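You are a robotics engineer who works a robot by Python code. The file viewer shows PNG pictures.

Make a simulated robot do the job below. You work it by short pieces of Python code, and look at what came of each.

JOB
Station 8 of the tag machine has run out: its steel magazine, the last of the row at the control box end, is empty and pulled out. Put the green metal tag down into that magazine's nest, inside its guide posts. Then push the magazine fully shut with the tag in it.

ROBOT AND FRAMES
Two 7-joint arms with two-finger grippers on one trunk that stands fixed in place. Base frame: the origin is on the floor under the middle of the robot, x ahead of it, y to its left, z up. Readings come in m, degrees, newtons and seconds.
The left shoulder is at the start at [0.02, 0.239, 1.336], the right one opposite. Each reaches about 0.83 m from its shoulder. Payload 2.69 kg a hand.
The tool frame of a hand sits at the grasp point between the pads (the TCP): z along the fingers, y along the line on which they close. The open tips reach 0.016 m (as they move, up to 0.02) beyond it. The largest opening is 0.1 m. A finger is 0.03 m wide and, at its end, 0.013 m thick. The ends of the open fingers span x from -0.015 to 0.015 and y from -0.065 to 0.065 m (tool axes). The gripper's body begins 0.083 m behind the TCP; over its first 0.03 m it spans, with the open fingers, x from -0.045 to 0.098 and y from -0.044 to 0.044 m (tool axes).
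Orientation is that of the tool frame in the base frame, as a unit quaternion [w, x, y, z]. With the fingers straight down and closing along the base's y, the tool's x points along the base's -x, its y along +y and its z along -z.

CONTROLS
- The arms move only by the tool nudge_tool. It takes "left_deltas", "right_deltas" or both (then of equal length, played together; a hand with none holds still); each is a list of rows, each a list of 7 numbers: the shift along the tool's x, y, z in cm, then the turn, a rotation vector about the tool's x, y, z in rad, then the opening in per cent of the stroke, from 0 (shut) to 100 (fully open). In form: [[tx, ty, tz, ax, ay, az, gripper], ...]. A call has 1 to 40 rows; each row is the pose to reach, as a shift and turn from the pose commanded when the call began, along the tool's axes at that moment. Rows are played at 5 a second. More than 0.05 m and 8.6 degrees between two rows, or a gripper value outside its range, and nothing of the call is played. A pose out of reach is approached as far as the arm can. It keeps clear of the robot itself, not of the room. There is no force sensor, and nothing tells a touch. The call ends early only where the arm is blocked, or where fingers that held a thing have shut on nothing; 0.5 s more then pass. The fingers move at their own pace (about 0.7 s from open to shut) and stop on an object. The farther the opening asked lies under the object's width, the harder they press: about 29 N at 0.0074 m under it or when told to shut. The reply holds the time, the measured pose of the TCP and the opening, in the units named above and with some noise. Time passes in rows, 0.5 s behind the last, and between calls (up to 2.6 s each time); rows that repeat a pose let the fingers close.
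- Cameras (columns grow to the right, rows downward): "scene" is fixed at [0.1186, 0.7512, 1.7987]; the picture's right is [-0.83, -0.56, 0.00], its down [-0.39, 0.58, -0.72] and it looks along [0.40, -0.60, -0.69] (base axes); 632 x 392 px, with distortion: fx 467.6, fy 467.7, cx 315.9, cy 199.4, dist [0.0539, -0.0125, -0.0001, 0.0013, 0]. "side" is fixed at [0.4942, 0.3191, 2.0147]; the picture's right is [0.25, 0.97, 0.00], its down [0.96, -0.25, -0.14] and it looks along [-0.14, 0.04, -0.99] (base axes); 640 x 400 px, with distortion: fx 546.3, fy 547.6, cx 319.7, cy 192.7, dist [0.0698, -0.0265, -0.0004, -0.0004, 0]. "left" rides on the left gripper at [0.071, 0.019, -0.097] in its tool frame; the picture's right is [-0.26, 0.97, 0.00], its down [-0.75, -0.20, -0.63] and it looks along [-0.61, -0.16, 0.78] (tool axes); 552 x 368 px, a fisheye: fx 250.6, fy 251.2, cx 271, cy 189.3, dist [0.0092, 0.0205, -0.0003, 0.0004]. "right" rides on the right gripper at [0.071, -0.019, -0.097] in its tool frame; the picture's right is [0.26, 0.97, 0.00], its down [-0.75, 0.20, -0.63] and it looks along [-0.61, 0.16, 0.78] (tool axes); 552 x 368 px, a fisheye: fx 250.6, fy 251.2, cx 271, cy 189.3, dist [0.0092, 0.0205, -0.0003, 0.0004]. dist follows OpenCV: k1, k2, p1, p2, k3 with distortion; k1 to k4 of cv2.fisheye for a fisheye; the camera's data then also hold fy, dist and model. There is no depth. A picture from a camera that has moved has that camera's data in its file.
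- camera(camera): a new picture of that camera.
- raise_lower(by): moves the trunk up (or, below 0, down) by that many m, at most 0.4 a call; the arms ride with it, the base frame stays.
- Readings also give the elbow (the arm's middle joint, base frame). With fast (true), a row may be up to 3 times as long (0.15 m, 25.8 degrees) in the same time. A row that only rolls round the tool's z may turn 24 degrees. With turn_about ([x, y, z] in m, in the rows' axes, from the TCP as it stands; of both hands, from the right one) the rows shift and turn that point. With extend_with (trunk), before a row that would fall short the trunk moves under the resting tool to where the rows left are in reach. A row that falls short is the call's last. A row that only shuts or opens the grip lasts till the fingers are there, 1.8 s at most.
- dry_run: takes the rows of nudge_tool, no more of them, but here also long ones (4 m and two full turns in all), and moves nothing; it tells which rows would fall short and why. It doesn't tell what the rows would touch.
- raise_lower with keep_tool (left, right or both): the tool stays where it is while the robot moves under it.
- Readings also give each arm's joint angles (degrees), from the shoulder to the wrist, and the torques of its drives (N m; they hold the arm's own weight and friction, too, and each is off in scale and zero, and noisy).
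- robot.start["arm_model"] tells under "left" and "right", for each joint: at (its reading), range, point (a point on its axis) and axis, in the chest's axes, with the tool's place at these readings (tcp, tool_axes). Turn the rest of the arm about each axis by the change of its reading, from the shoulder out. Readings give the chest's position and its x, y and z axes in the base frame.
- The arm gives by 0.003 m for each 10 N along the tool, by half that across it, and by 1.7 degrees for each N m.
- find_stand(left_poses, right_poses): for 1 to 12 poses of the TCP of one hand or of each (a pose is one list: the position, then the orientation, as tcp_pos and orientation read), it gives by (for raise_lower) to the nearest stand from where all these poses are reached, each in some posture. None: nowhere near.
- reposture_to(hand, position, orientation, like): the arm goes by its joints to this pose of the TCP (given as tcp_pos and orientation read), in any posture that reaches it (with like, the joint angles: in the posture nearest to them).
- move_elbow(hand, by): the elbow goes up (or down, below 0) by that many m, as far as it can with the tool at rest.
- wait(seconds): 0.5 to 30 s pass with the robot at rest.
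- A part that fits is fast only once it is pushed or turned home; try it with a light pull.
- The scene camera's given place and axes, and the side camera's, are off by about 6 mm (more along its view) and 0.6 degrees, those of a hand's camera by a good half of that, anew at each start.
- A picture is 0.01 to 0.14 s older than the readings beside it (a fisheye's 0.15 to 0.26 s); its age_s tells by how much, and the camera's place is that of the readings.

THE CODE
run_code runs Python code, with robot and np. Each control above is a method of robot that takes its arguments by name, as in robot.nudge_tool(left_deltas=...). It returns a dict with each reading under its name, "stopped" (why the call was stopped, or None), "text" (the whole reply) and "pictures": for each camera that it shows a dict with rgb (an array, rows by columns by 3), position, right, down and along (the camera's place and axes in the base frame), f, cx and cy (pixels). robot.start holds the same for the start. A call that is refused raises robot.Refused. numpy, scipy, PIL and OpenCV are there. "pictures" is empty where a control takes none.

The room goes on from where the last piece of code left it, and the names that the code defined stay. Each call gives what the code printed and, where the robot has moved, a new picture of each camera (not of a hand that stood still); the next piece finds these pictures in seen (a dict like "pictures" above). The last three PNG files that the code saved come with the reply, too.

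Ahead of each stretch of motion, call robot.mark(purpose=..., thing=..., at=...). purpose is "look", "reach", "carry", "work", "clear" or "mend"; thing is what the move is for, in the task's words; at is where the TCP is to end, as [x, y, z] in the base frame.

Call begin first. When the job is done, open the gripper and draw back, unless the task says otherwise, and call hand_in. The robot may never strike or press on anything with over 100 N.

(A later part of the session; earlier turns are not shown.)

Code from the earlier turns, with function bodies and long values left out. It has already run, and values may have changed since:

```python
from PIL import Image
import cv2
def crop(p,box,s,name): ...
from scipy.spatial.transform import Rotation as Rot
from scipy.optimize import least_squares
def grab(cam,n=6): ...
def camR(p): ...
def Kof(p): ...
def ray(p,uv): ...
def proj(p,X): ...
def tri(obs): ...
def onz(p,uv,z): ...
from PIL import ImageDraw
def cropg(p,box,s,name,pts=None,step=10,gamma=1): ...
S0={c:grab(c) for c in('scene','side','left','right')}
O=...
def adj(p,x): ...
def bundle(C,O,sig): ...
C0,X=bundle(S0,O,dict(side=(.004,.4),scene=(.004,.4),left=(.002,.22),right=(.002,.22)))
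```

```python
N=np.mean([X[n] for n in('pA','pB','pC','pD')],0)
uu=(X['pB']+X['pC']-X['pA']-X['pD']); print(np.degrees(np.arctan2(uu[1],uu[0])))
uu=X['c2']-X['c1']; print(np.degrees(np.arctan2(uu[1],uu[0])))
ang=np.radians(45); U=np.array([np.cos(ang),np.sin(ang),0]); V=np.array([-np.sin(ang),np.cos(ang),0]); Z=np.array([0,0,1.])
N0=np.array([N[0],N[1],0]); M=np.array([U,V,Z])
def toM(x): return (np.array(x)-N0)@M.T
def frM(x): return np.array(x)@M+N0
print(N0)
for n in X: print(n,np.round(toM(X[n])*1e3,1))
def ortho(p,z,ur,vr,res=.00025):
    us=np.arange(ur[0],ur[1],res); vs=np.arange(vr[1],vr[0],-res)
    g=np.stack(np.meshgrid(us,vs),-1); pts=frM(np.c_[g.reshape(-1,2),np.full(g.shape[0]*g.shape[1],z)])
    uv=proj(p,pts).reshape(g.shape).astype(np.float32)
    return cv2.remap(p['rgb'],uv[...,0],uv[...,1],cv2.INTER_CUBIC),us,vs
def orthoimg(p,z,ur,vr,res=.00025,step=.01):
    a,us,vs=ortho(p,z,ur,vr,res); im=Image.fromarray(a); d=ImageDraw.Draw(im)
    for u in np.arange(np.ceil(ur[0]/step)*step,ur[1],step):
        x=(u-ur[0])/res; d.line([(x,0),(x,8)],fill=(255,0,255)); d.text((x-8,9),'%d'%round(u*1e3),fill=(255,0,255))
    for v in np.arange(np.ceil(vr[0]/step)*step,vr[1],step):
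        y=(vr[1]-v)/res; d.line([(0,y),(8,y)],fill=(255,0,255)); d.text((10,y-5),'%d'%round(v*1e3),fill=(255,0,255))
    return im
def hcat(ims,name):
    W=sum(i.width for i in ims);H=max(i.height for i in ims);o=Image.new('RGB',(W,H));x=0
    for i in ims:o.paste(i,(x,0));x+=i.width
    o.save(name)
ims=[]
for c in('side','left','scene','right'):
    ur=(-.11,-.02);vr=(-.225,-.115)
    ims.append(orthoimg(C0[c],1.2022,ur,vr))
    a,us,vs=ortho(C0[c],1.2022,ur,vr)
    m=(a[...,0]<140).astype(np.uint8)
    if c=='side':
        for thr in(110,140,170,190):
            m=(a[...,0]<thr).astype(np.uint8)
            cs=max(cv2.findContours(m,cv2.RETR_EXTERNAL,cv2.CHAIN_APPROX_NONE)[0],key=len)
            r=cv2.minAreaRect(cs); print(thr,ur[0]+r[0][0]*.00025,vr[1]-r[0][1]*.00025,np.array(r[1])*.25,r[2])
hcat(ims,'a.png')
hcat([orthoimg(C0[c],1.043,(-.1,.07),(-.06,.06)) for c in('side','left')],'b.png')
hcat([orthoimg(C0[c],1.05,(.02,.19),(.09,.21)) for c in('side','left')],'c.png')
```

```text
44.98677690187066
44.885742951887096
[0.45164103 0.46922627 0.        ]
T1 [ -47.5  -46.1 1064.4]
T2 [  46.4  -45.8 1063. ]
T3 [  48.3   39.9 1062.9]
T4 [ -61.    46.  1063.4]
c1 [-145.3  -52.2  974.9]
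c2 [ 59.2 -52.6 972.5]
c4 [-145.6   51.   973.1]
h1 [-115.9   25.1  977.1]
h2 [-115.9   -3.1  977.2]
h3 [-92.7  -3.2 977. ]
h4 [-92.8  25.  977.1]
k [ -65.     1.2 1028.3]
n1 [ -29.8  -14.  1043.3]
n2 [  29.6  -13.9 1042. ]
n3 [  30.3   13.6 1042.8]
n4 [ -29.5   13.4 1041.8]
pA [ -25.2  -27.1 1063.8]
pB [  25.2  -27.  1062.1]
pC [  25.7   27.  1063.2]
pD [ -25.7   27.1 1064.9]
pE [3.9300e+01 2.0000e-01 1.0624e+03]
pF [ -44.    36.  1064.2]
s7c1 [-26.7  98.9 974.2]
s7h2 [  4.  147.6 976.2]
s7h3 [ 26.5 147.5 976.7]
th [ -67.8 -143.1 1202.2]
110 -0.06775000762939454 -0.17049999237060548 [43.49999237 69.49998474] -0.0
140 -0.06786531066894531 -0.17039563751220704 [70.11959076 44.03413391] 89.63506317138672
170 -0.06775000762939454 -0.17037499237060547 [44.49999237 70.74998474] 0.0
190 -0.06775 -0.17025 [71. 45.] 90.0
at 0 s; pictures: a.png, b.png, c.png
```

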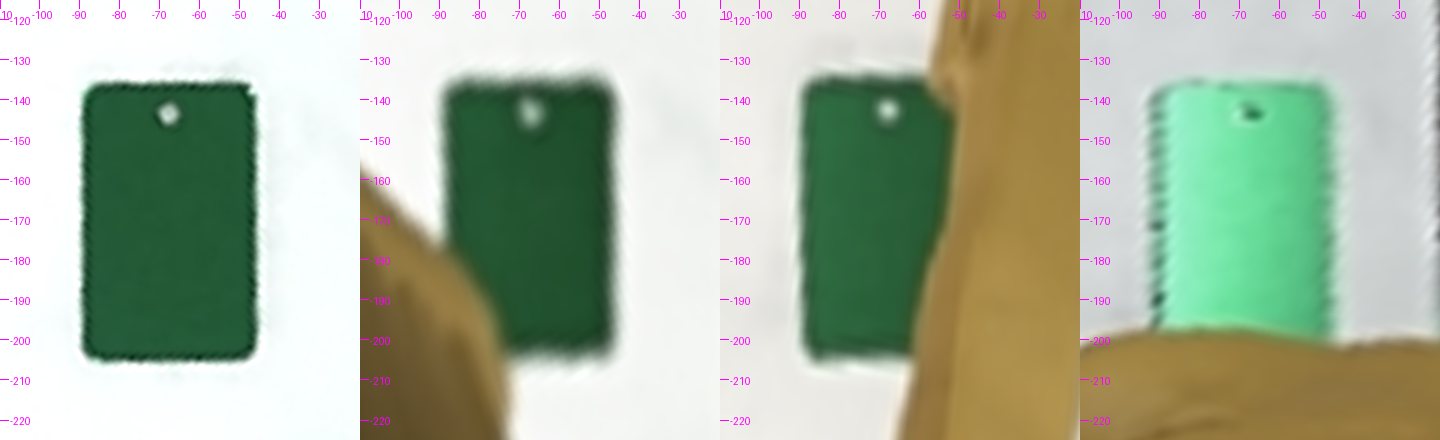

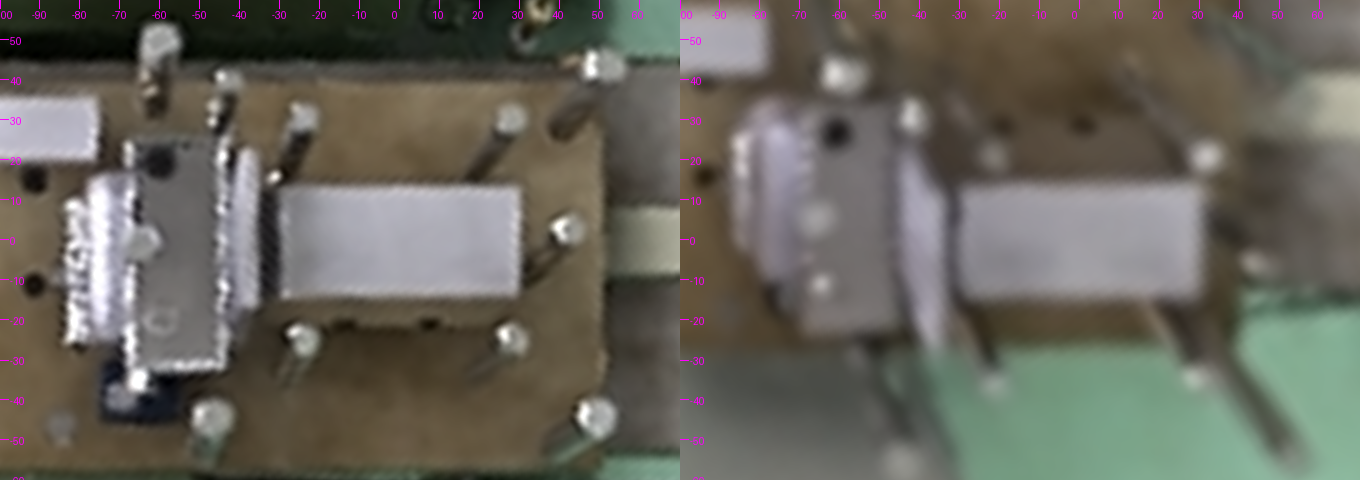

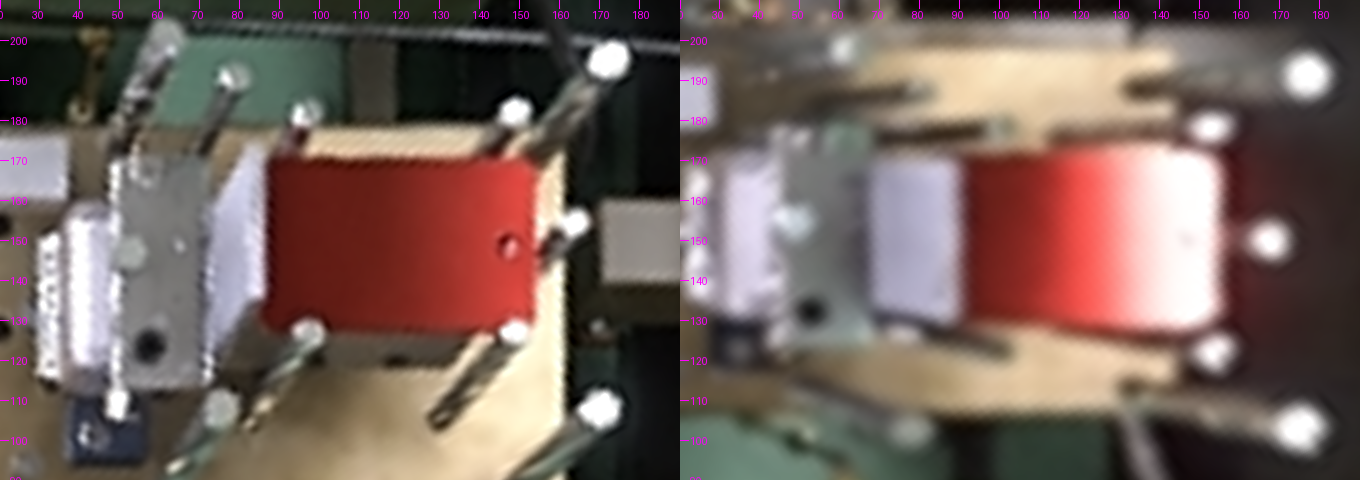

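```python
cropg(S0['left'],(110,100,470,368),3.5,'a.png',step=20)
cropg(S0['right'],(80,100,440,368),3.5,'b.png',step=20)
i1=Image.fromarray(S0['side']['rgb']).crop((0,235,120,315)).resize((840,560),Image.LANCZOS)
i2=Image.fromarray(S0['scene']['rgb']).crop((360,0,440,80)).resize((560,560),Image.LANCZOS)
hcat([i1,i2],'c.png')
def Rdown(az):
    a=np.radians(az); x=np.array([np.cos(a),np.sin(a),0]); z=np.array([0,0,-1.]); return np.array([x,np.cross(z,x),z]).T
def q2R(q): return Rot.from_quat([q[1],q[2],q[3],q[0]]).as_matrix()
def R2q(R): q=Rot.from_matrix(R).as_quat(); return [q[3],q[0],q[1],q[2]]
cur=[np.array(robot.start['left_tcp_pos']),q2R(robot.start['left_orientation'])]
def rows(poses):
    return [list(cur[1].T@(np.array(p)-cur[0])*100)+list(Rot.from_matrix(cur[1].T@R).as_rotvec())+[float(g)] for p,R,g in poses]
TAG=frM([-.0678,-.1704,1.2022]); print(TAG)
for a1,a2 in((135,45),(315,225),(135,225)):
    ps=[(TAG+[0,0,.07],Rdown(a1),60),(TAG+[0,0,.018],Rdown(a1),60),(TAG+[0,0,.06],Rdown(a1),60),(frM([0,0,1.25]),Rdown(a2),60),(frM([0,0,1.06]),Rdown(a2),60),(frM([0,0,1.11]),Rdown(a2),60),(frM([-.17,0,1.1]),Rdown(a2),60),(frM([-.17,0,.99]),Rdown(a2),60),(frM([-.03,0,.99]),Rdown(a2),60)]
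    print(a1,a2,robot.dry_run(left_deltas=rows(ps))['text'])
```

```text
[0.52419018 0.30079343 1.2022    ]
135 45 every row is in reach
315 225 every row is in reach
135 225 every row is in reach
at 0 s; pictures: scene, side, a.png, b.png, c.png
```

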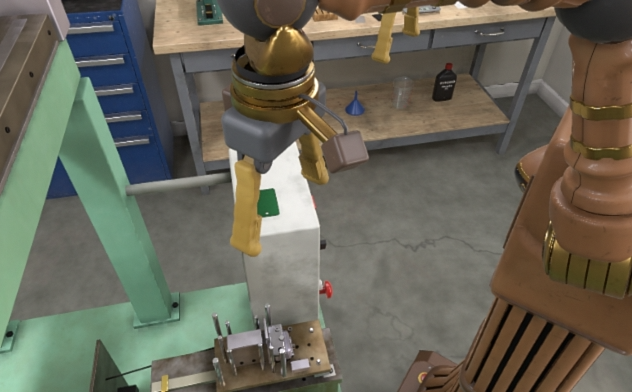

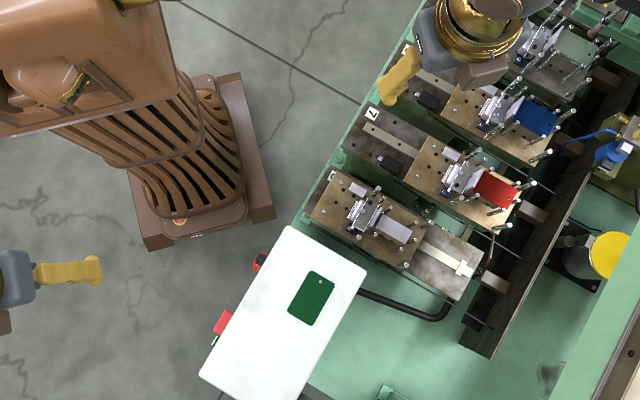

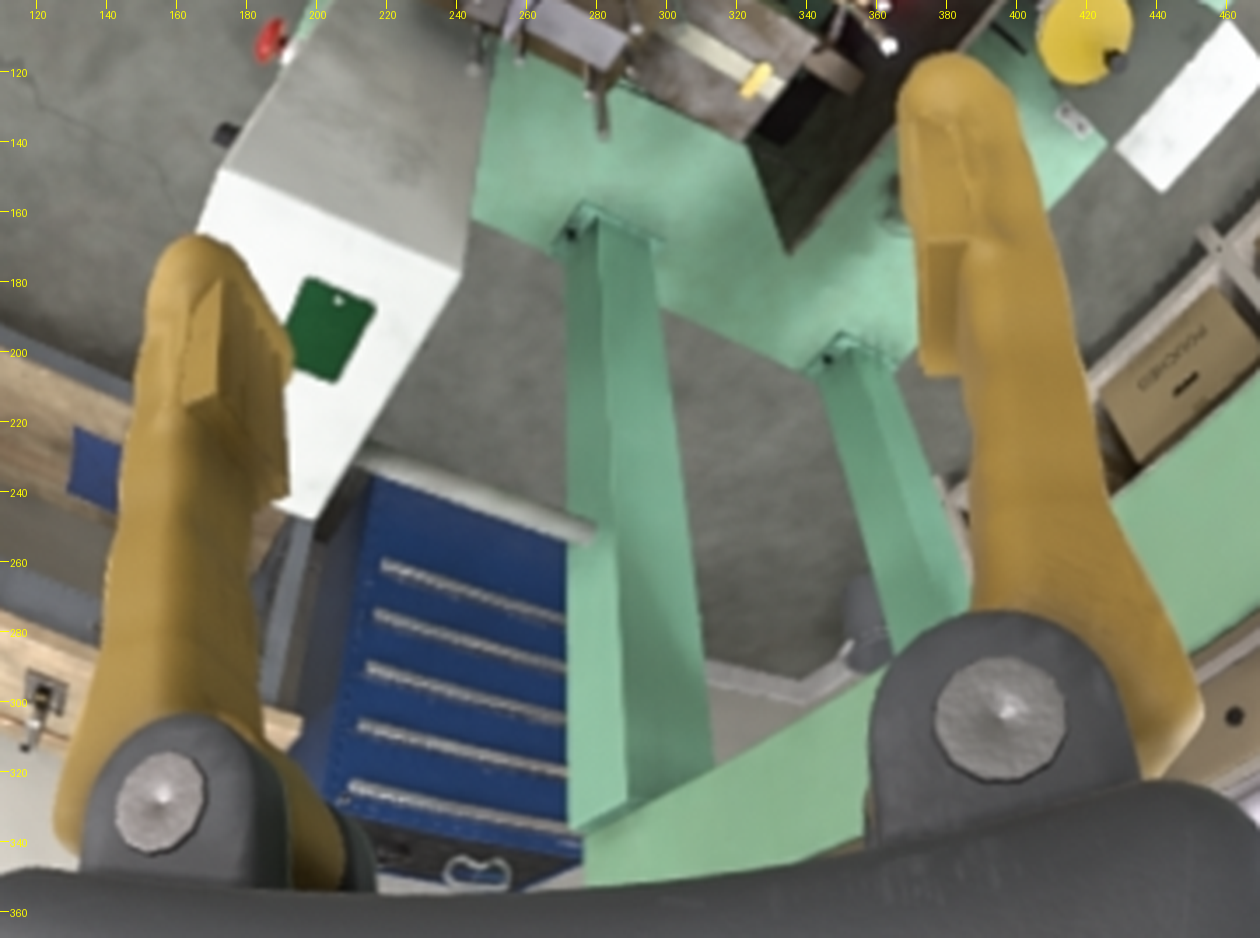

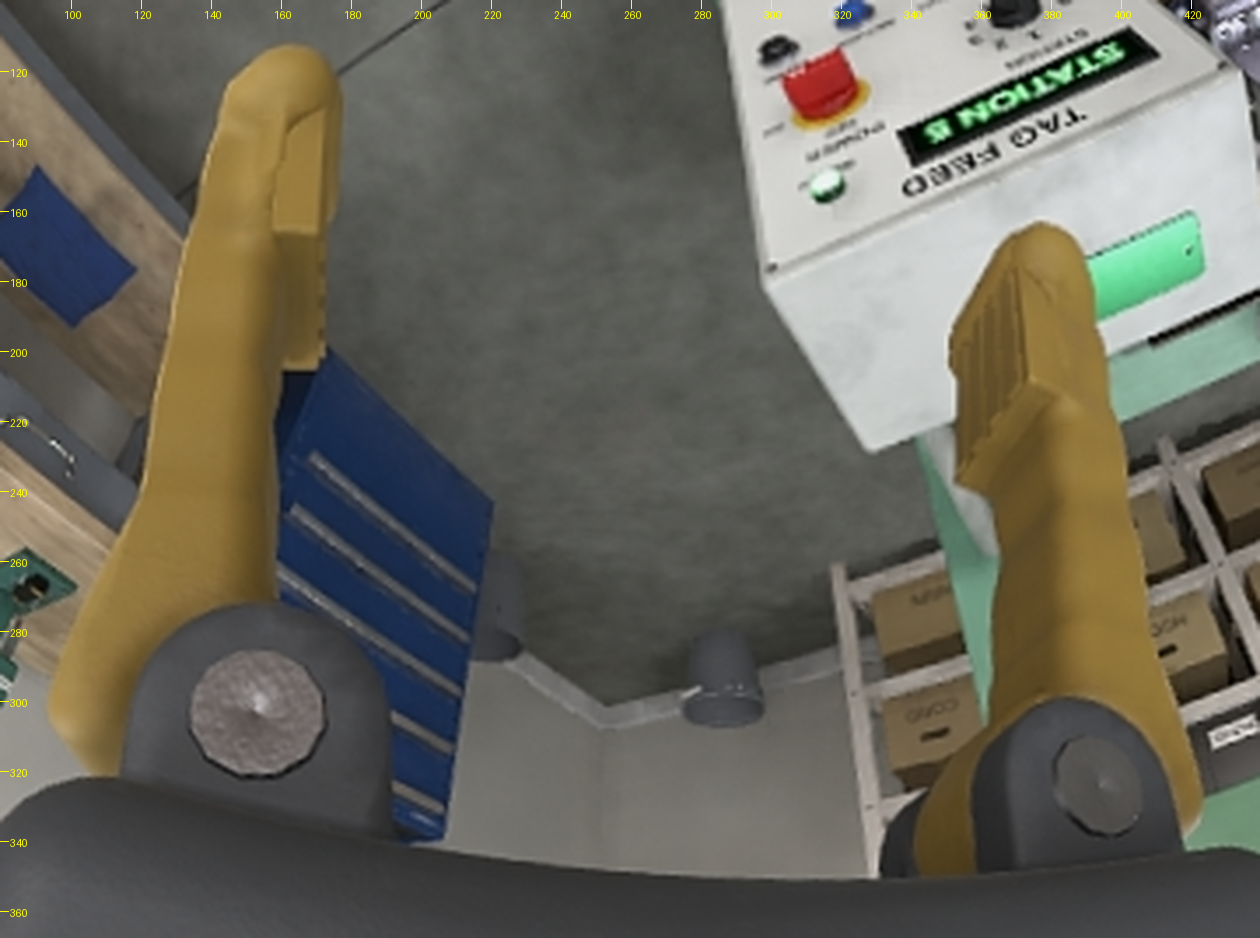

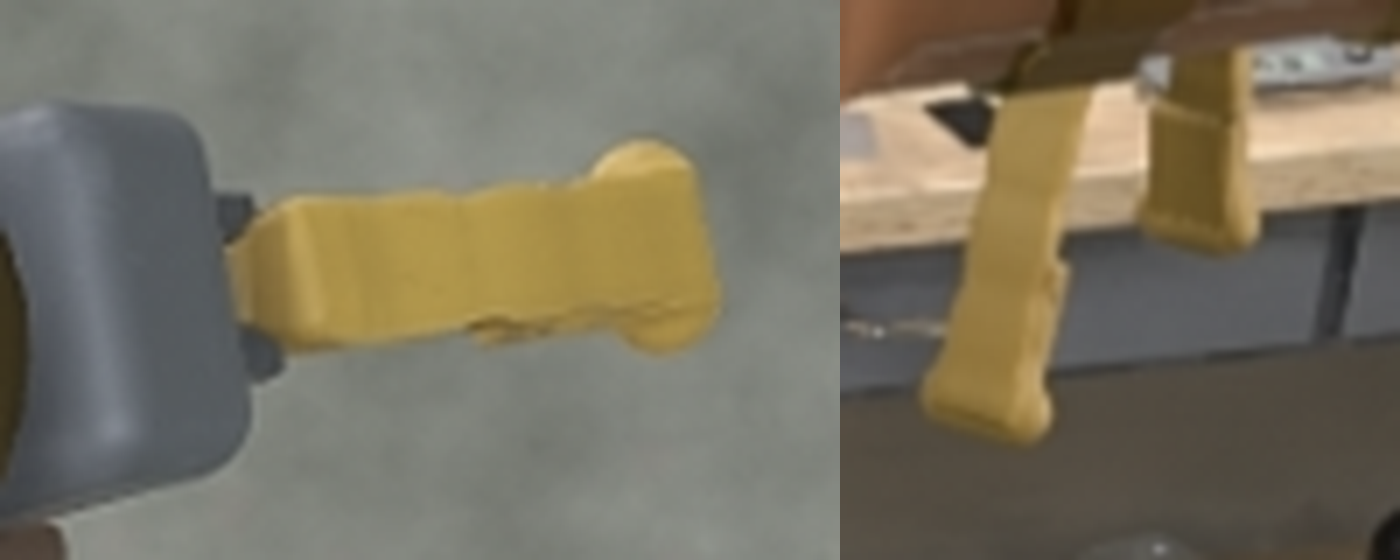

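```python
def intool(p,pos,R):
    q=dict(p); q['position']=R.T@(p['position']-pos)
    for k in('right','down','along'): q[k]=R.T@p[k]
    return q
TL=intool(S0['left'],np.array(robot.start['left_tcp_pos']),q2R(robot.start['left_orientation']))
TR=intool(S0['right'],np.array(robot.start['right_tcp_pos']),q2R(robot.start['right_orientation']))
print(TL['position'],TR['position'],camR(TL))
print('pivot -y',tri([(TL,(110+161/3.5-.5,100+802/3.5-.5)),(TR,(80+257/3.5-.5,100+712/3.5-.5))]))
print('pivot +y',tri([(TL,(110+1000/3.5-.5,100+719/3.5-.5)),(TR,(80+1097/3.5-.5,100+785/3.5-.5))]))
print('heel -y',tri([(TL,(110+217/3.5-.5,100+394/3.5-.5)),(TR,(80+318/3.5-.5,100+234/3.5-.5))]))
print('heel +y',tri([(TL,(110+928/3.5-.5,100+243/3.5-.5)),(TR,(80+1029/3.5-.5,100+380/3.5-.5))]))
def prof(p,x,res=.0002):
    ys=np.arange(-.08,.08,res); zs=np.arange(-.09,.03,res)
    g=np.stack(np.meshgrid(ys,zs),-1); pts=np.c_[np.full(g.shape[0]*g.shape[1],x),g.reshape(-1,2)]
    uv=proj(p,pts).reshape(g.shape).astype(np.float32)
    im=Image.fromarray(cv2.remap(p['rgb'],uv[...,0],uv[...,1],cv2.INTER_CUBIC)); d=ImageDraw.Draw(im)
    for y in range(-70,80,10):
        a=(y/1e3+.08)/res; d.line([(a,0),(a,im.height)],fill=(255,0,255)); d.text((a+2,2),str(y),fill=(255,255,255))
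    for z in range(-80,30,10):
        a=(z/1e3+.09)/res; d.line([(0,a),(im.width,a)],fill=(255,0,255)); d.text((2,a+2),str(z),fill=(255,255,255))
    return im
hcat([prof(TL,.011),prof(TR,.011)],'a.png')
```

```text
[ 0.0715      0.02041944 -0.09518244] [ 0.07103004 -0.01744895 -0.09758887] [[-0.25629741 -0.75130421 -0.60815592]
 [ 0.96659737 -0.19991227 -0.16038892]
 [-0.00107696 -0.62894918  0.77744567]]
pivot -y (array([ 0.01097966, -0.03121771, -0.07348909]), [array([0.1, 2.3]), array([ 0.5, -2.8])])
pivot +y (array([ 0.01362992,  0.03498924, -0.07425339]), [array([0.7, 3.1]), array([-0.1, -2.5])])
heel -y (array([ 0.00922388, -0.04307699, -0.01739476]), [array([0.1, 0.4]), array([ 0.1, -0.4])])
heel +y (array([ 0.01223329,  0.04571654, -0.02057028]), [array([0.2, 0.8]), array([ 0.1, -0.7])])
at 0 s; pictures: a.png
```

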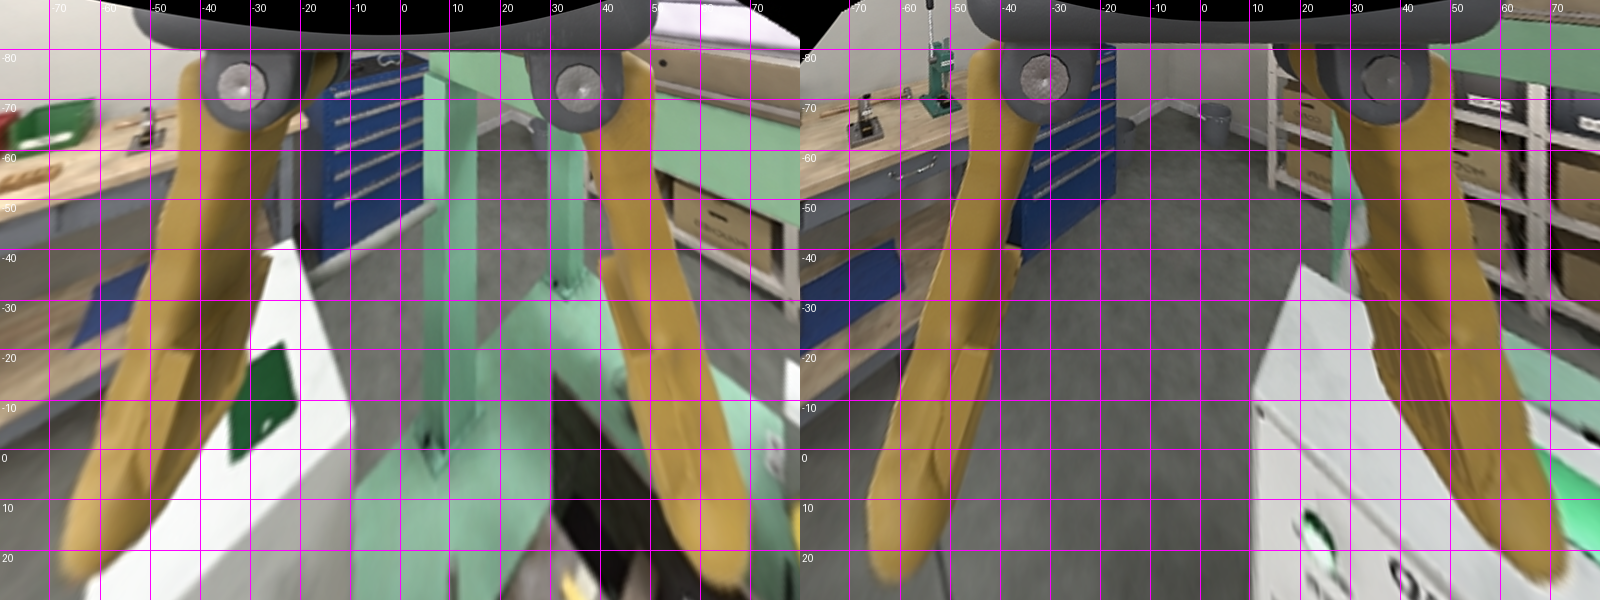

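```python
for i in range(3): r=robot.camera(camera='left'); print(r['text'][:400]); 
# beam edge: line along V; intersect planes in (u,z)
def uzline(p,uv):
    d=M@ray(p,uv); o=toM(p['position']); return o[[0,2]],d[[0,2]]
def uz(obs):
    A=np.zeros((2,2));b=np.zeros(2)
    for p,uv in obs:
        o,d=uzline(p,uv); d=d/np.linalg.norm(d); m=np.eye(2)-np.outer(d,d);A+=m;b+=m@o
    return np.linalg.solve(A,b)
print('beam lower edge',uz([(C0['side'],(570,365)),(C0['scene'],(45,200))]))
print('beam upper',uz([(C0['side'],(625,340)),(C0['scene'],(30,110))]))
for uv in((287,224),(367,271),(198,374)): print('box',toM(onz(C0['side'],uv,1.2)))
cropg(S0['right'],(385,45,500,135),12,'a.png',gamma=.8)
cropg(S0['side'],(440,0,640,180),6,'b.png',gamma=.9)
```

```text
taken
taken
taken
beam lower edge [0.2344516  1.33547605]
beam upper [0.21643916 1.45188049]
box [-0.15287492 -0.09592712  1.2       ]
box [-0.01554524 -0.09564646  1.2       ]
box [-0.15238831 -0.34293547  1.2       ]
at 0 s; pictures: a.png, b.png
```

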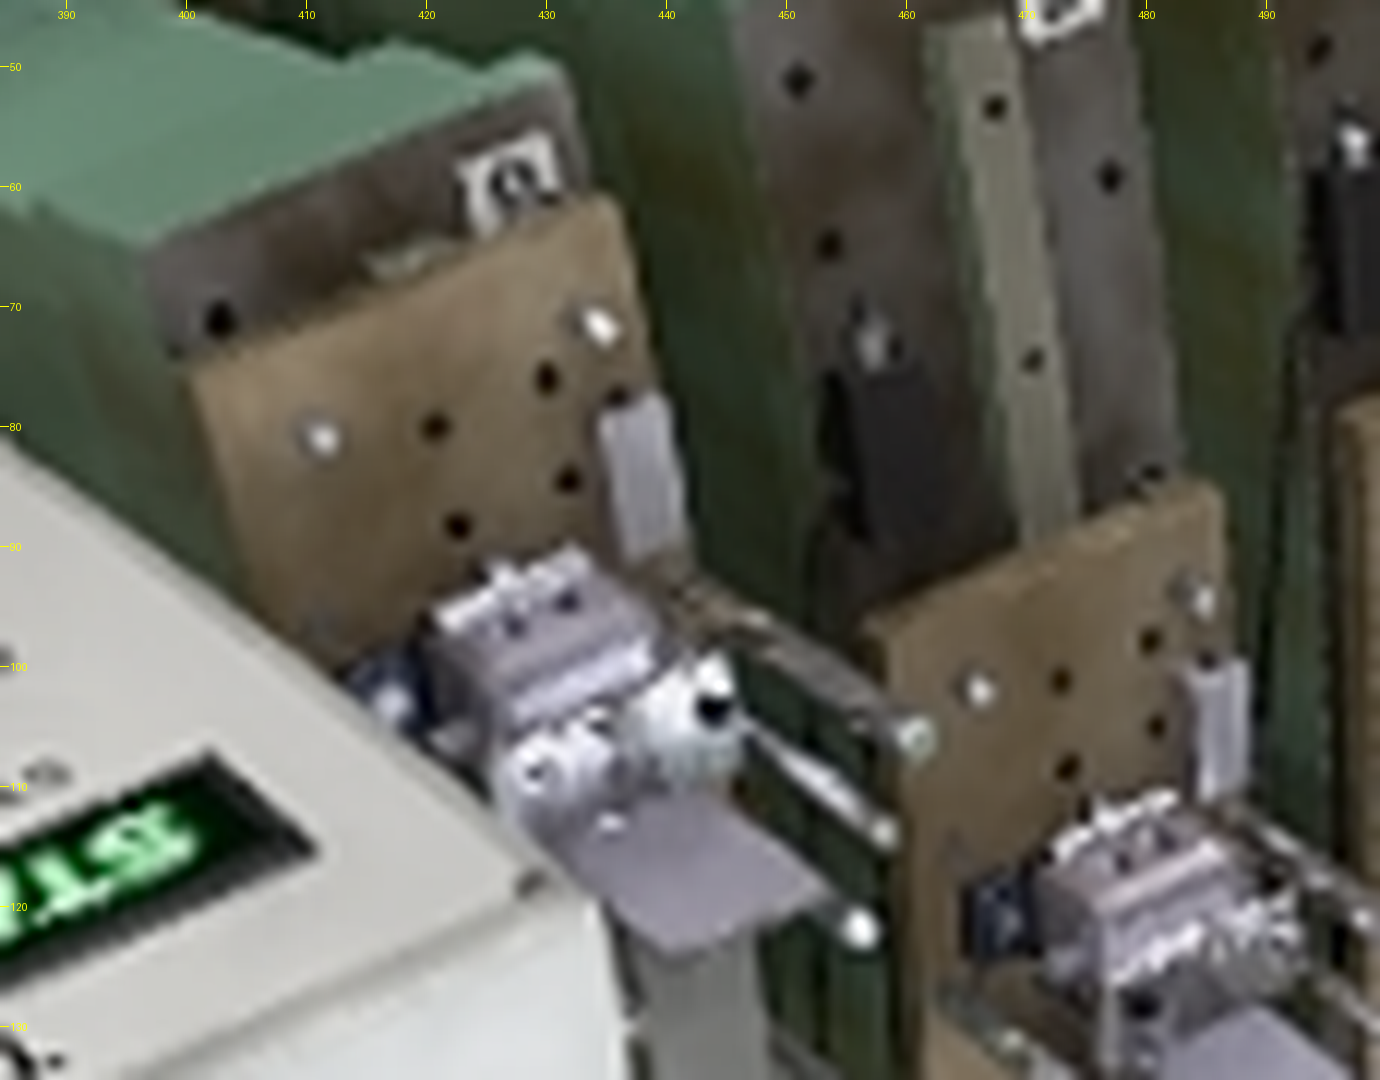

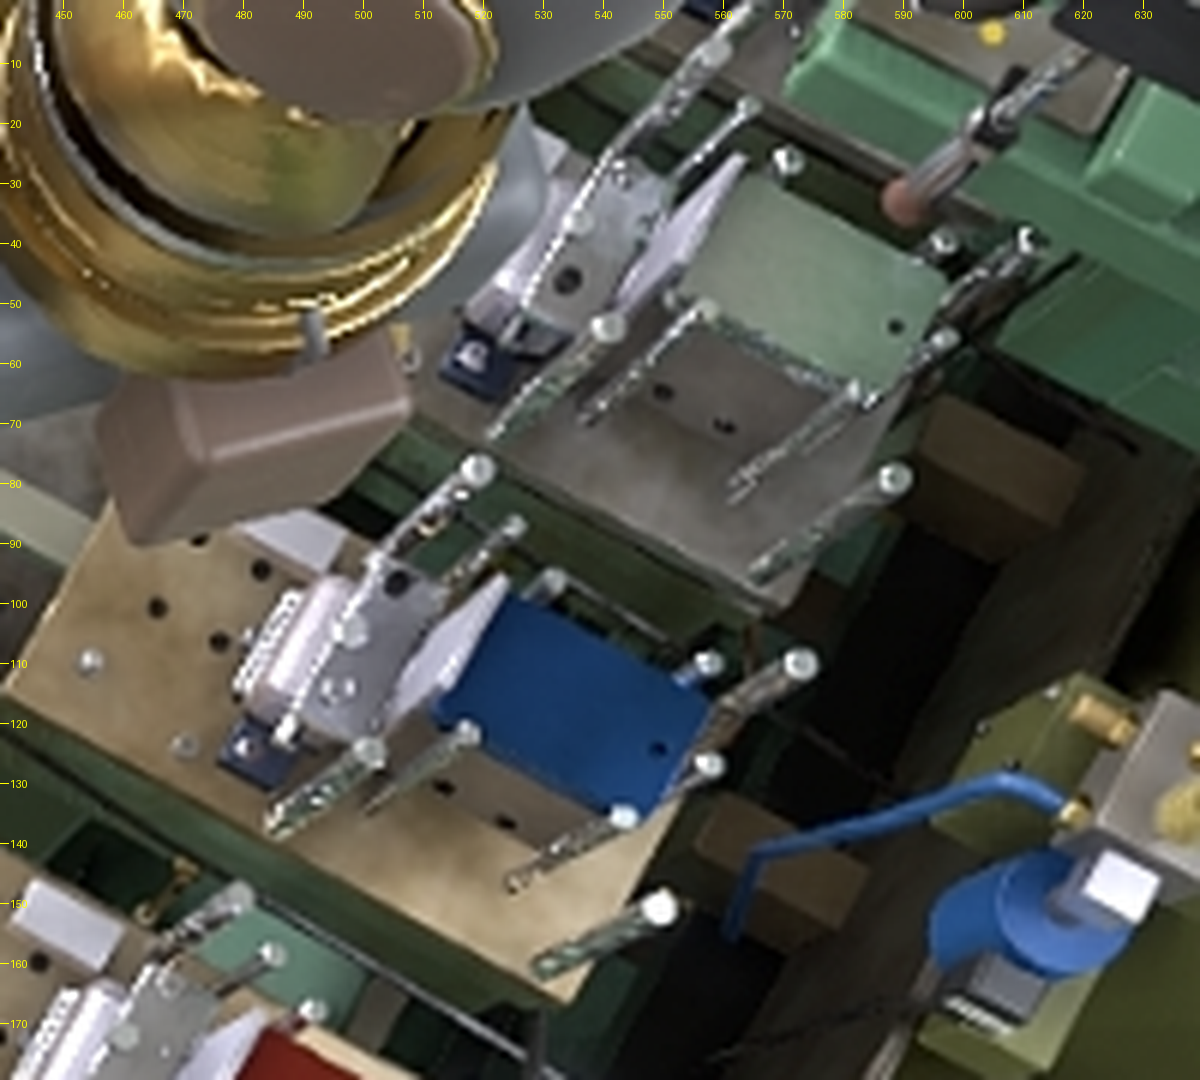

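```python
from scipy.spatial.transform import Slerp
from math import comb
cur=[np.array(robot.start['left_tcp_pos']),q2R(robot.start['left_orientation']),100.]
LOG=[]
def ease(t): return .5-.5*np.cos(np.pi*np.clip(t,0,1))
def bez(P,t):
    n=len(P)-1; return sum(comb(n,i)*(1-t)**(n-i)*t**i*np.array(P[i]) for i in range(n+1))
def path(ctrl,R,g,n,rot=(0,1),gr=(0,1)):
    P=[cur[0]]+list(ctrl); tt=np.linspace(0,1,400); pts=np.array([bez(P,t) for t in tt])
    s=np.r_[0,np.cumsum(np.linalg.norm(np.diff(pts,axis=0),axis=1))]; s=s/s[-1] if s[-1]>1e-9 else tt
    sl=Slerp([0,1],Rot.from_matrix([cur[1],R])); out=[]
    for i in range(1,n+1):
        t=i/n
        out.append((bez(P,np.interp(ease(t),s,tt)),sl(ease((t-rot[0])/(rot[1]-rot[0]))).as_matrix(),cur[2]+(g-cur[2])*np.clip((t-gr[0])/(gr[1]-gr[0]),0,1)))
    return out
def play(ps,**k):
    r=robot.nudge_tool(left_deltas=rows(ps),**k)
    cur[0],cur[1],cur[2]=np.array(ps[-1][0]),ps[-1][1],ps[-1][2]
    report(r); return r
def report(r):
    p=np.array(r['left_tcp_pos']);R=q2R(r['left_orientation'])
    LOG.append((cur[0].copy(),cur[1].copy(),r))
    print('stopped',r['stopped'],'t',r['time_s'],'M',np.round(toM(p)*1e3,1),'err',np.round(M@(p-cur[0])*1e3,1),'rot err(M)',np.round(np.degrees(M@Rot.from_matrix(R@cur[1].T).as_rotvec()),2),'w',r['left_width'])
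    print(' q',r['left_joint angles'],'tau',r['left_joint torques'],'elbow',r['left_elbow'],'chest',r['chest position'])
    if r['stopped']: print(r['text'])
H=TAG+[0,0,.05]
ps=path([np.array([H[0],H[1],1.39]),H],Rdown(135),64,14,rot=(0,.85),gr=(.3,.7))
print(robot.dry_run(left_deltas=rows(ps))['text'])
robot.mark(purpose='reach',thing='green metal tag',at=list(TAG+[0,0,.018]))
r=play(ps)
S1={c:grab(c) for c in('left','scene','side')}
print(S1['left']['position'],intool(S1['left'],cur[0],cur[1])['position'])
cropg(S1['left'],(170,60,400,260),5,'a.png')
```

```text
every row is in reach
stopped None t 4.0 M [ -70.8 -169.9 1251. ] err [-3.   0.5 -1.2] rot err(M) [ 0.15 -0.06  0.08] w 0.0641
 q [141.6, -10.7, -24.2, 84.6, 25.8, -63.4, -70.4] tau [11.16, -0.33, -4.67, -5.15, -0.04, -0.02, -0.11] elbow [0.2407, 0.192, 1.5707] chest [0.0246, -0.0003, 1.3362]
[0.4862 0.3629 1.3483] [ 0.07077909  0.01705286 -0.0961    ]
at 4 s; pictures: scene, left, side, a.png
```

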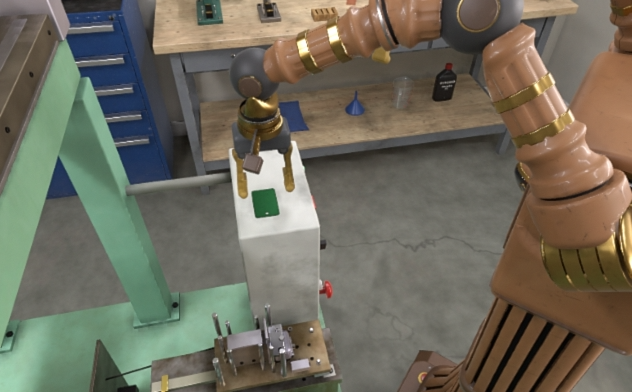

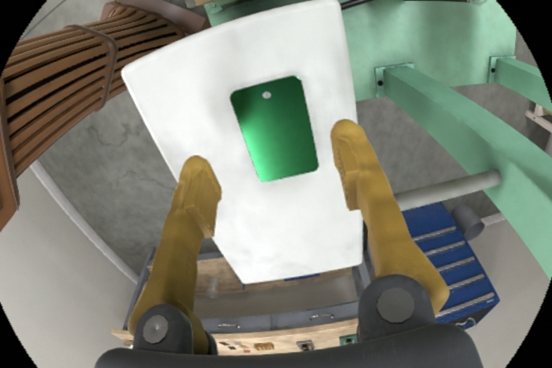

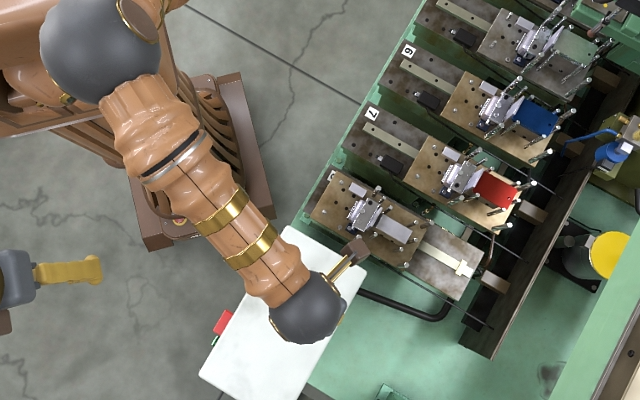

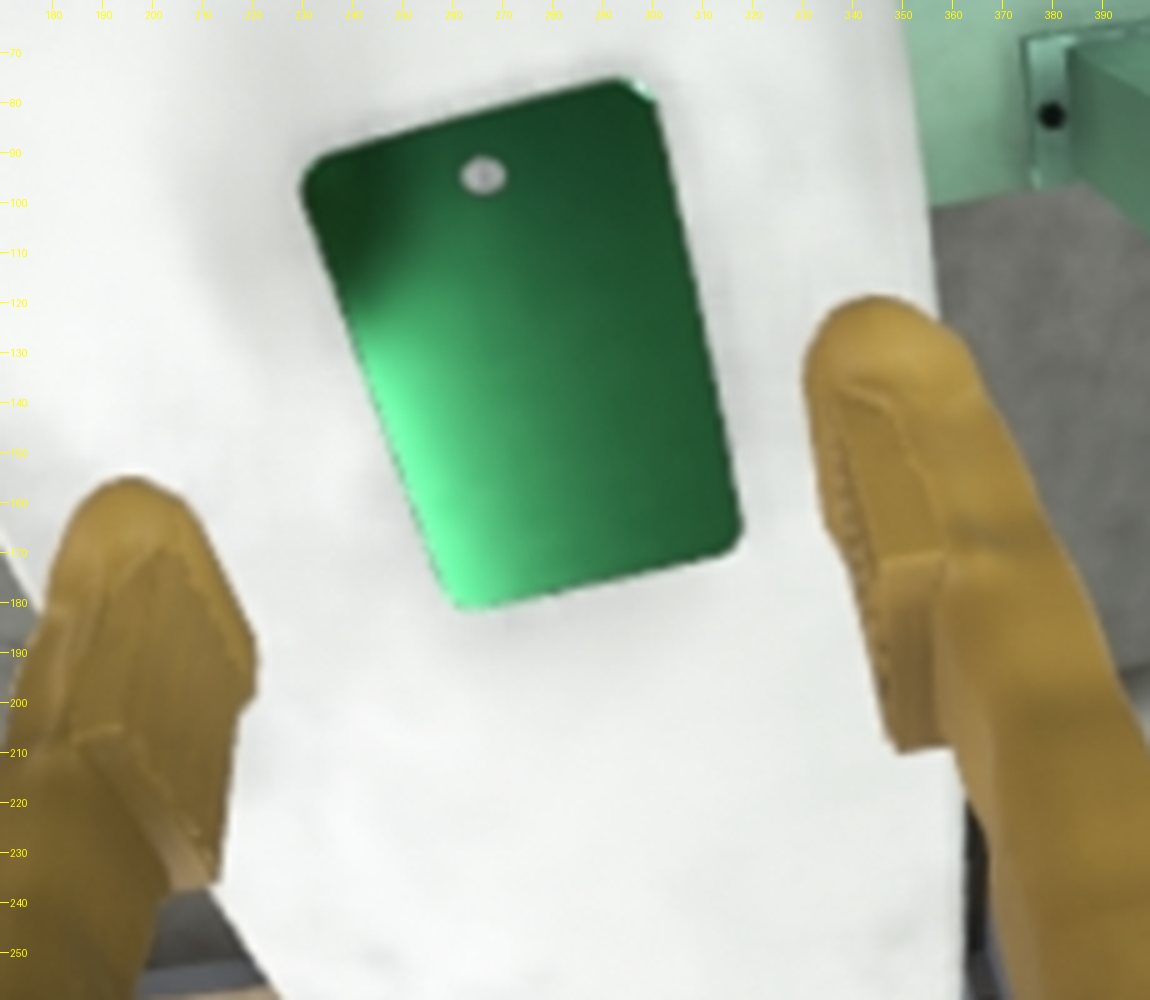

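```python
CT=np.array([.071,.019,-.097]); 
RC=camR(TL)
def tcpfromcam(p):
    R=camR(p)@RC.T; return p['position']-R@CT,R
for S in(S0,S1):
    p,R=tcpfromcam(S['left']); print(toM(p)*1e3,np.round(M@R,4))
print(r['pictures'].keys(), [v['position'] for v in r['pictures'].values()], seen['left']['position'])
print(camR(intool(S1['left'],cur[0],cur[1])))
ur=(-.11,-.02);vr=(-.225,-.115)
sc=dict(C0['scene']);sc['rgb']=S1['scene']['rgb']
hcat([orthoimg(S1['left'],1.2022,ur,vr,.000125),orthoimg(sc,1.2022,ur,vr,.000125)],'a.png')
th1=(170+483/5-.5,60+175/5-.5)
print(tri([(S1['left'],th1)]+[(C0[c],O[c]['th']) for c in C0]))
print(toM(onz(S1['left'],th1,1.2022)))
a,us,vs=ortho(S1['left'],1.2022,(-.098,-.038),vr)
m=(a[...,0]<150).astype(np.uint8)
cs=max(cv2.findContours(m,cv2.RETR_EXTERNAL,cv2.CHAIN_APPROX_NONE)[0],key=len)
rr=cv2.minAreaRect(cs); print(-.098+rr[0][0]*.00025,vr[1]-rr[0][1]*.00025,np.array(rr[1])*.25,rr[2])
def toolcam(p):
    q=dict(p);q['position']=CT.copy();q['right'],q['down'],q['along']=RC.T;return q
hcat([prof(toolcam(S1['left']),.011),prof(toolcam(S1['left']),.015)],'b.png')
cropg(S1['scene'],(220,140,330,240),10,'c.png',pts=proj(sc,[cur[0]+cur[1]@[0,s*.038,.02] for s in(-1,1)]))
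```

```text
[ -67.00200363  104.45870054 1471.17677569] [[-0.7071  0.7071 -0.0028]
 [ 0.7071  0.7071 -0.0028]
 [ 0.     -0.004  -1.    ]]
[ -69.78274965 -170.56781656 1251.26813861] [[ 2.1e-03  1.0e+00  1.2e-03]
 [ 1.0e+00 -2.1e-03  1.0e-04]
 [ 1.0e-04  1.2e-03 -1.0e+00]]
dict_keys([]) [] [0.4862 0.3629 1.3483]
[[-0.25832748 -0.75096704 -0.60771327]
 [ 0.96605496 -0.20222556 -0.16075642]
 [-0.00217238 -0.62861222  0.77771586]]
(array([0.50534502, 0.32054919, 1.2017907 ]), [array([-3.4,  0.7]), array([0.7, 0. ]), array([-0.5,  0.1]), array([0.1, 0.1]), array([-0.3,  0.1])])
[-0.06505733 -0.14306918  1.2022    ]
-0.06500000381469727 -0.17049999237060548 [44.49999237 70.99998474] 0.0
at 4 s; pictures: a.png, b.png, c.png
```

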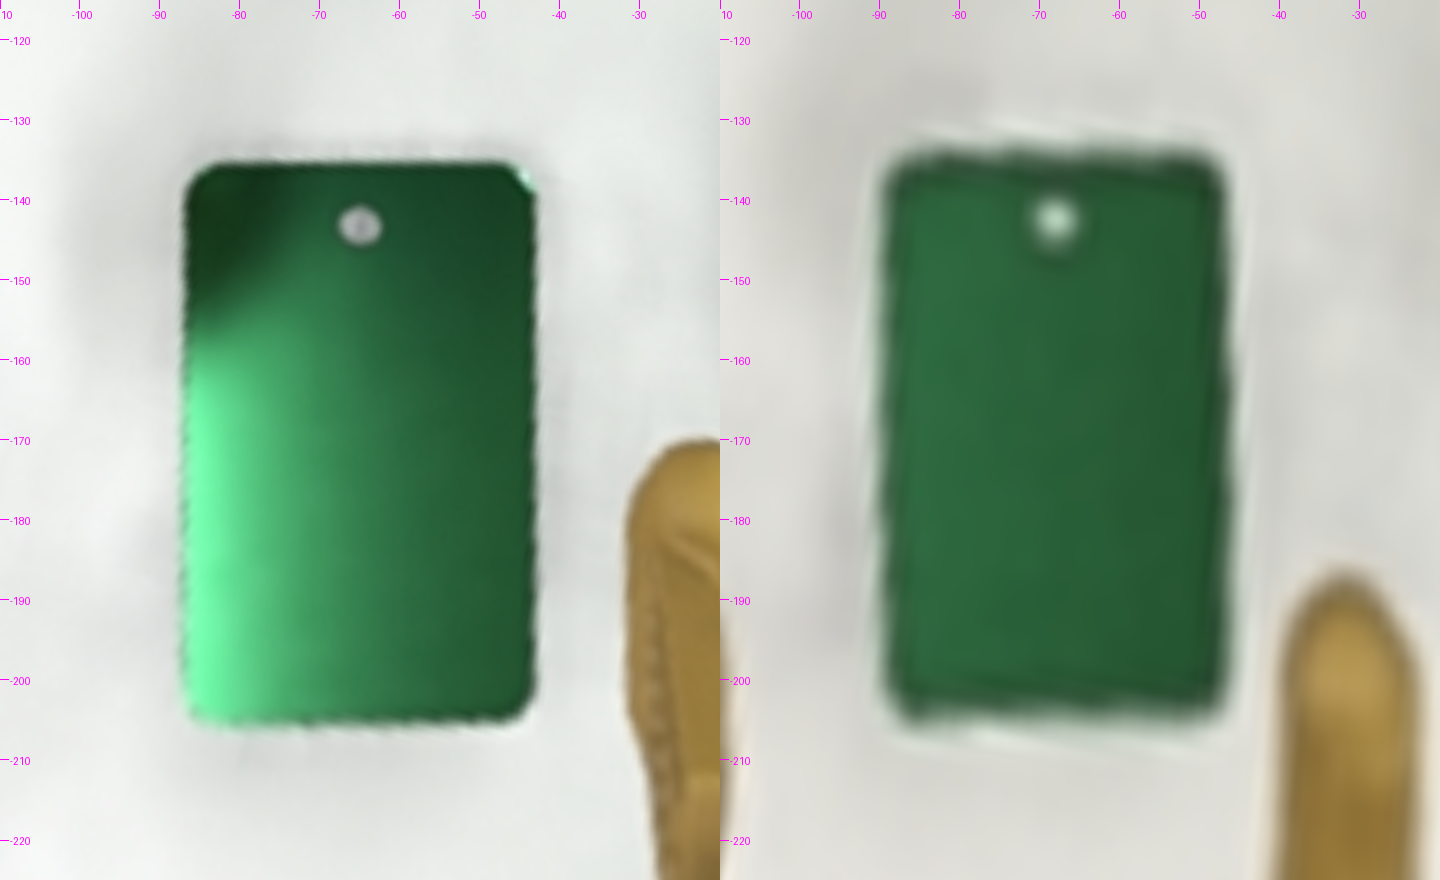

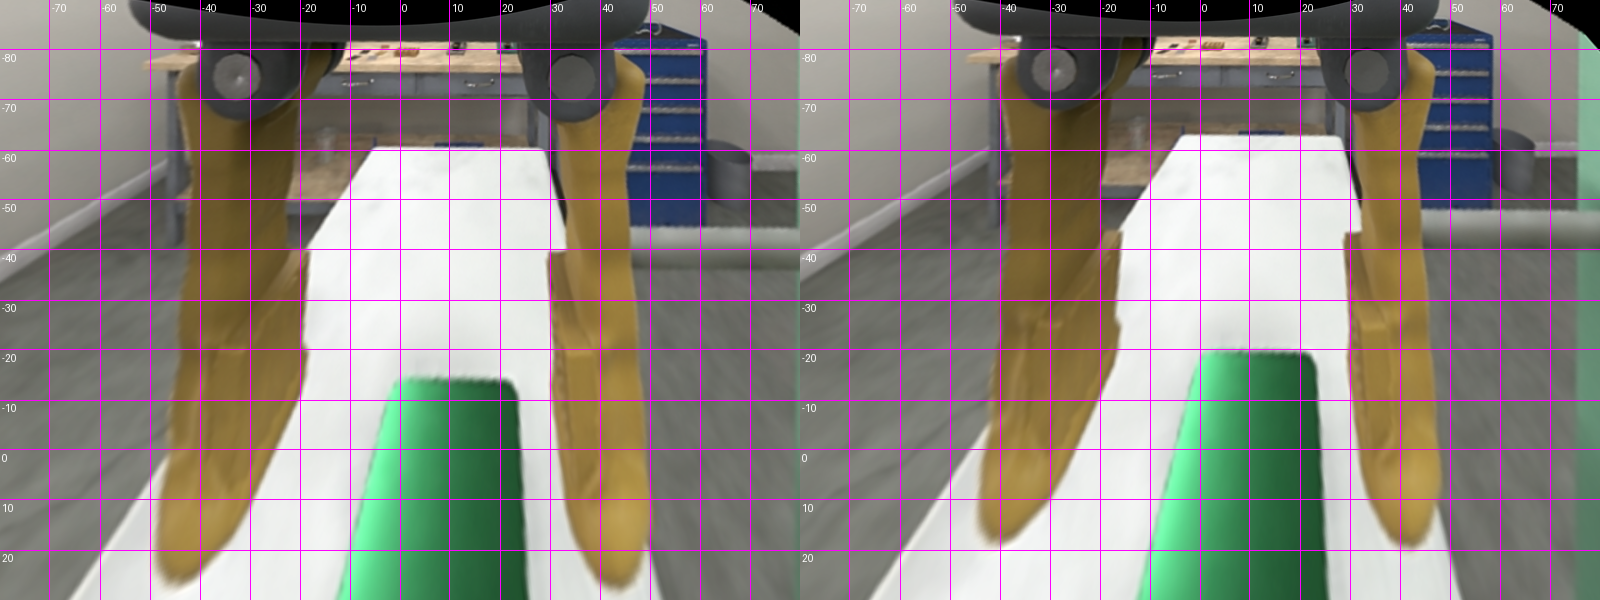

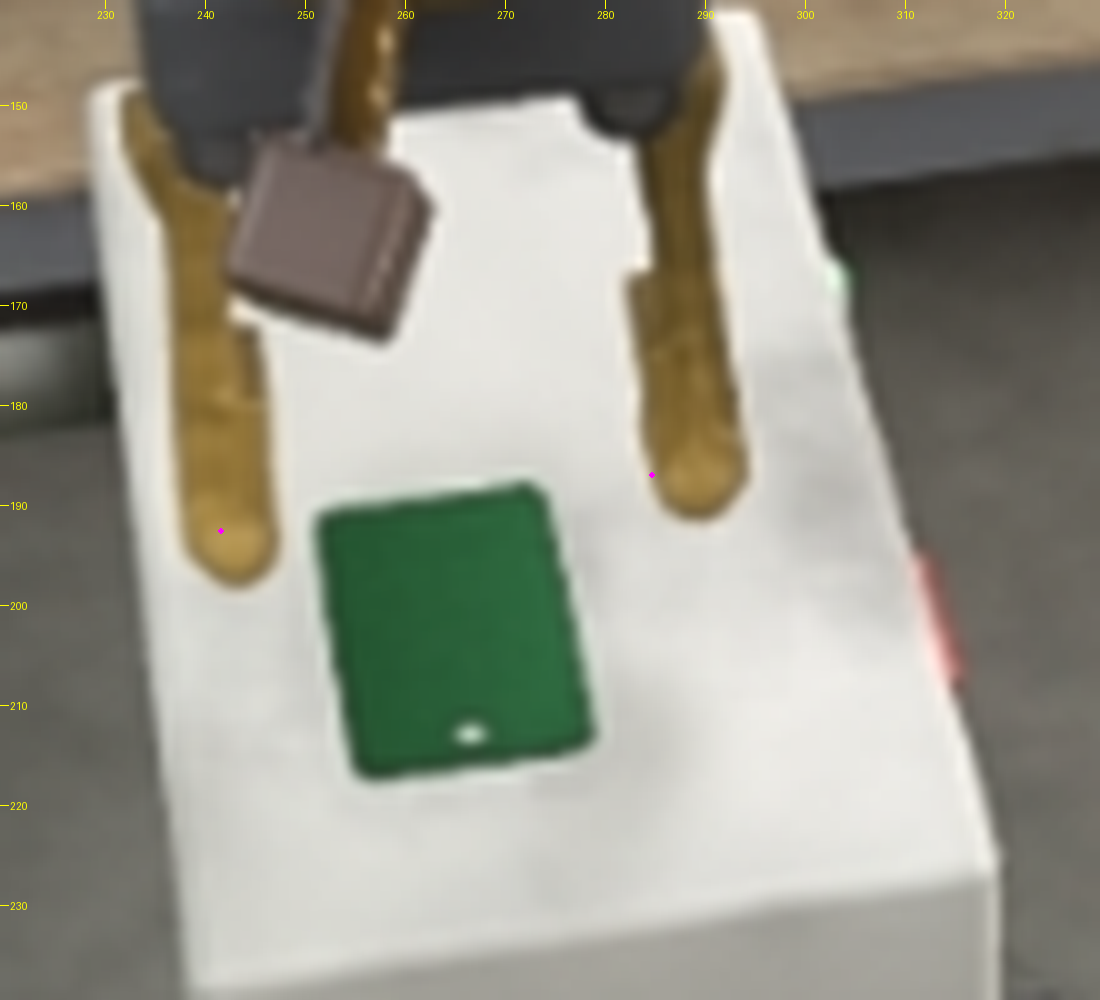

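```python
G=frM([-.0641,-.1703,1.2205])
ps=path([G+[0,0,.015],G],Rdown(135.1),54,6,gr=(0,.6))
r=play(ps)
def look(cams=('left',),n=6):
    S={c:grab(c,n) for c in cams}
    p,R=tcpfromcam(S['left']); print('camTCP',np.round(toM(p)*1e3,2),'vs cmd',np.round(M@(p-cur[0])*1e3,2),'rot',np.round(np.degrees(M@Rot.from_matrix(R@cur[1].T).as_rotvec()),2))
    for c in S:
        if c in('scene','side'): q=dict(C0[c]);q['rgb']=S[c]['rgb'];S[c]=q
    return S
S2=look(('left','scene','right'))
cropg(S2['left'],(180,70,400,260),5,'a.png')
cropg(S2['scene'],(230,160,310,230),12,'b.png')
cropg(S2['right'],(370,140,450,230),12,'c.png')
```

```text
stopped None t 5.6 M [ -64.1 -170.3 1219.7] err [-0.   0.  -0.8] rot err(M) [-0.09  0.21 -0.02] w 0.0532
 q [138.8, -9.4, -23.2, 85.7, 26.1, -59.3, -71.0] tau [10.36, -0.49, -3.97, -4.58, 0.14, 0.01, -0.08] elbow [0.2495, 0.1966, 1.5563] chest [0.0244, -0.0004, 1.3362]
camTCP [ -64.97 -168.36 1220.3 ] vs cmd [-0.87  1.94 -0.2 ] rot [-0.18  0.21 -0.17]
at 6 s; pictures: scene, left, side, a.png, b.png, c.png
```

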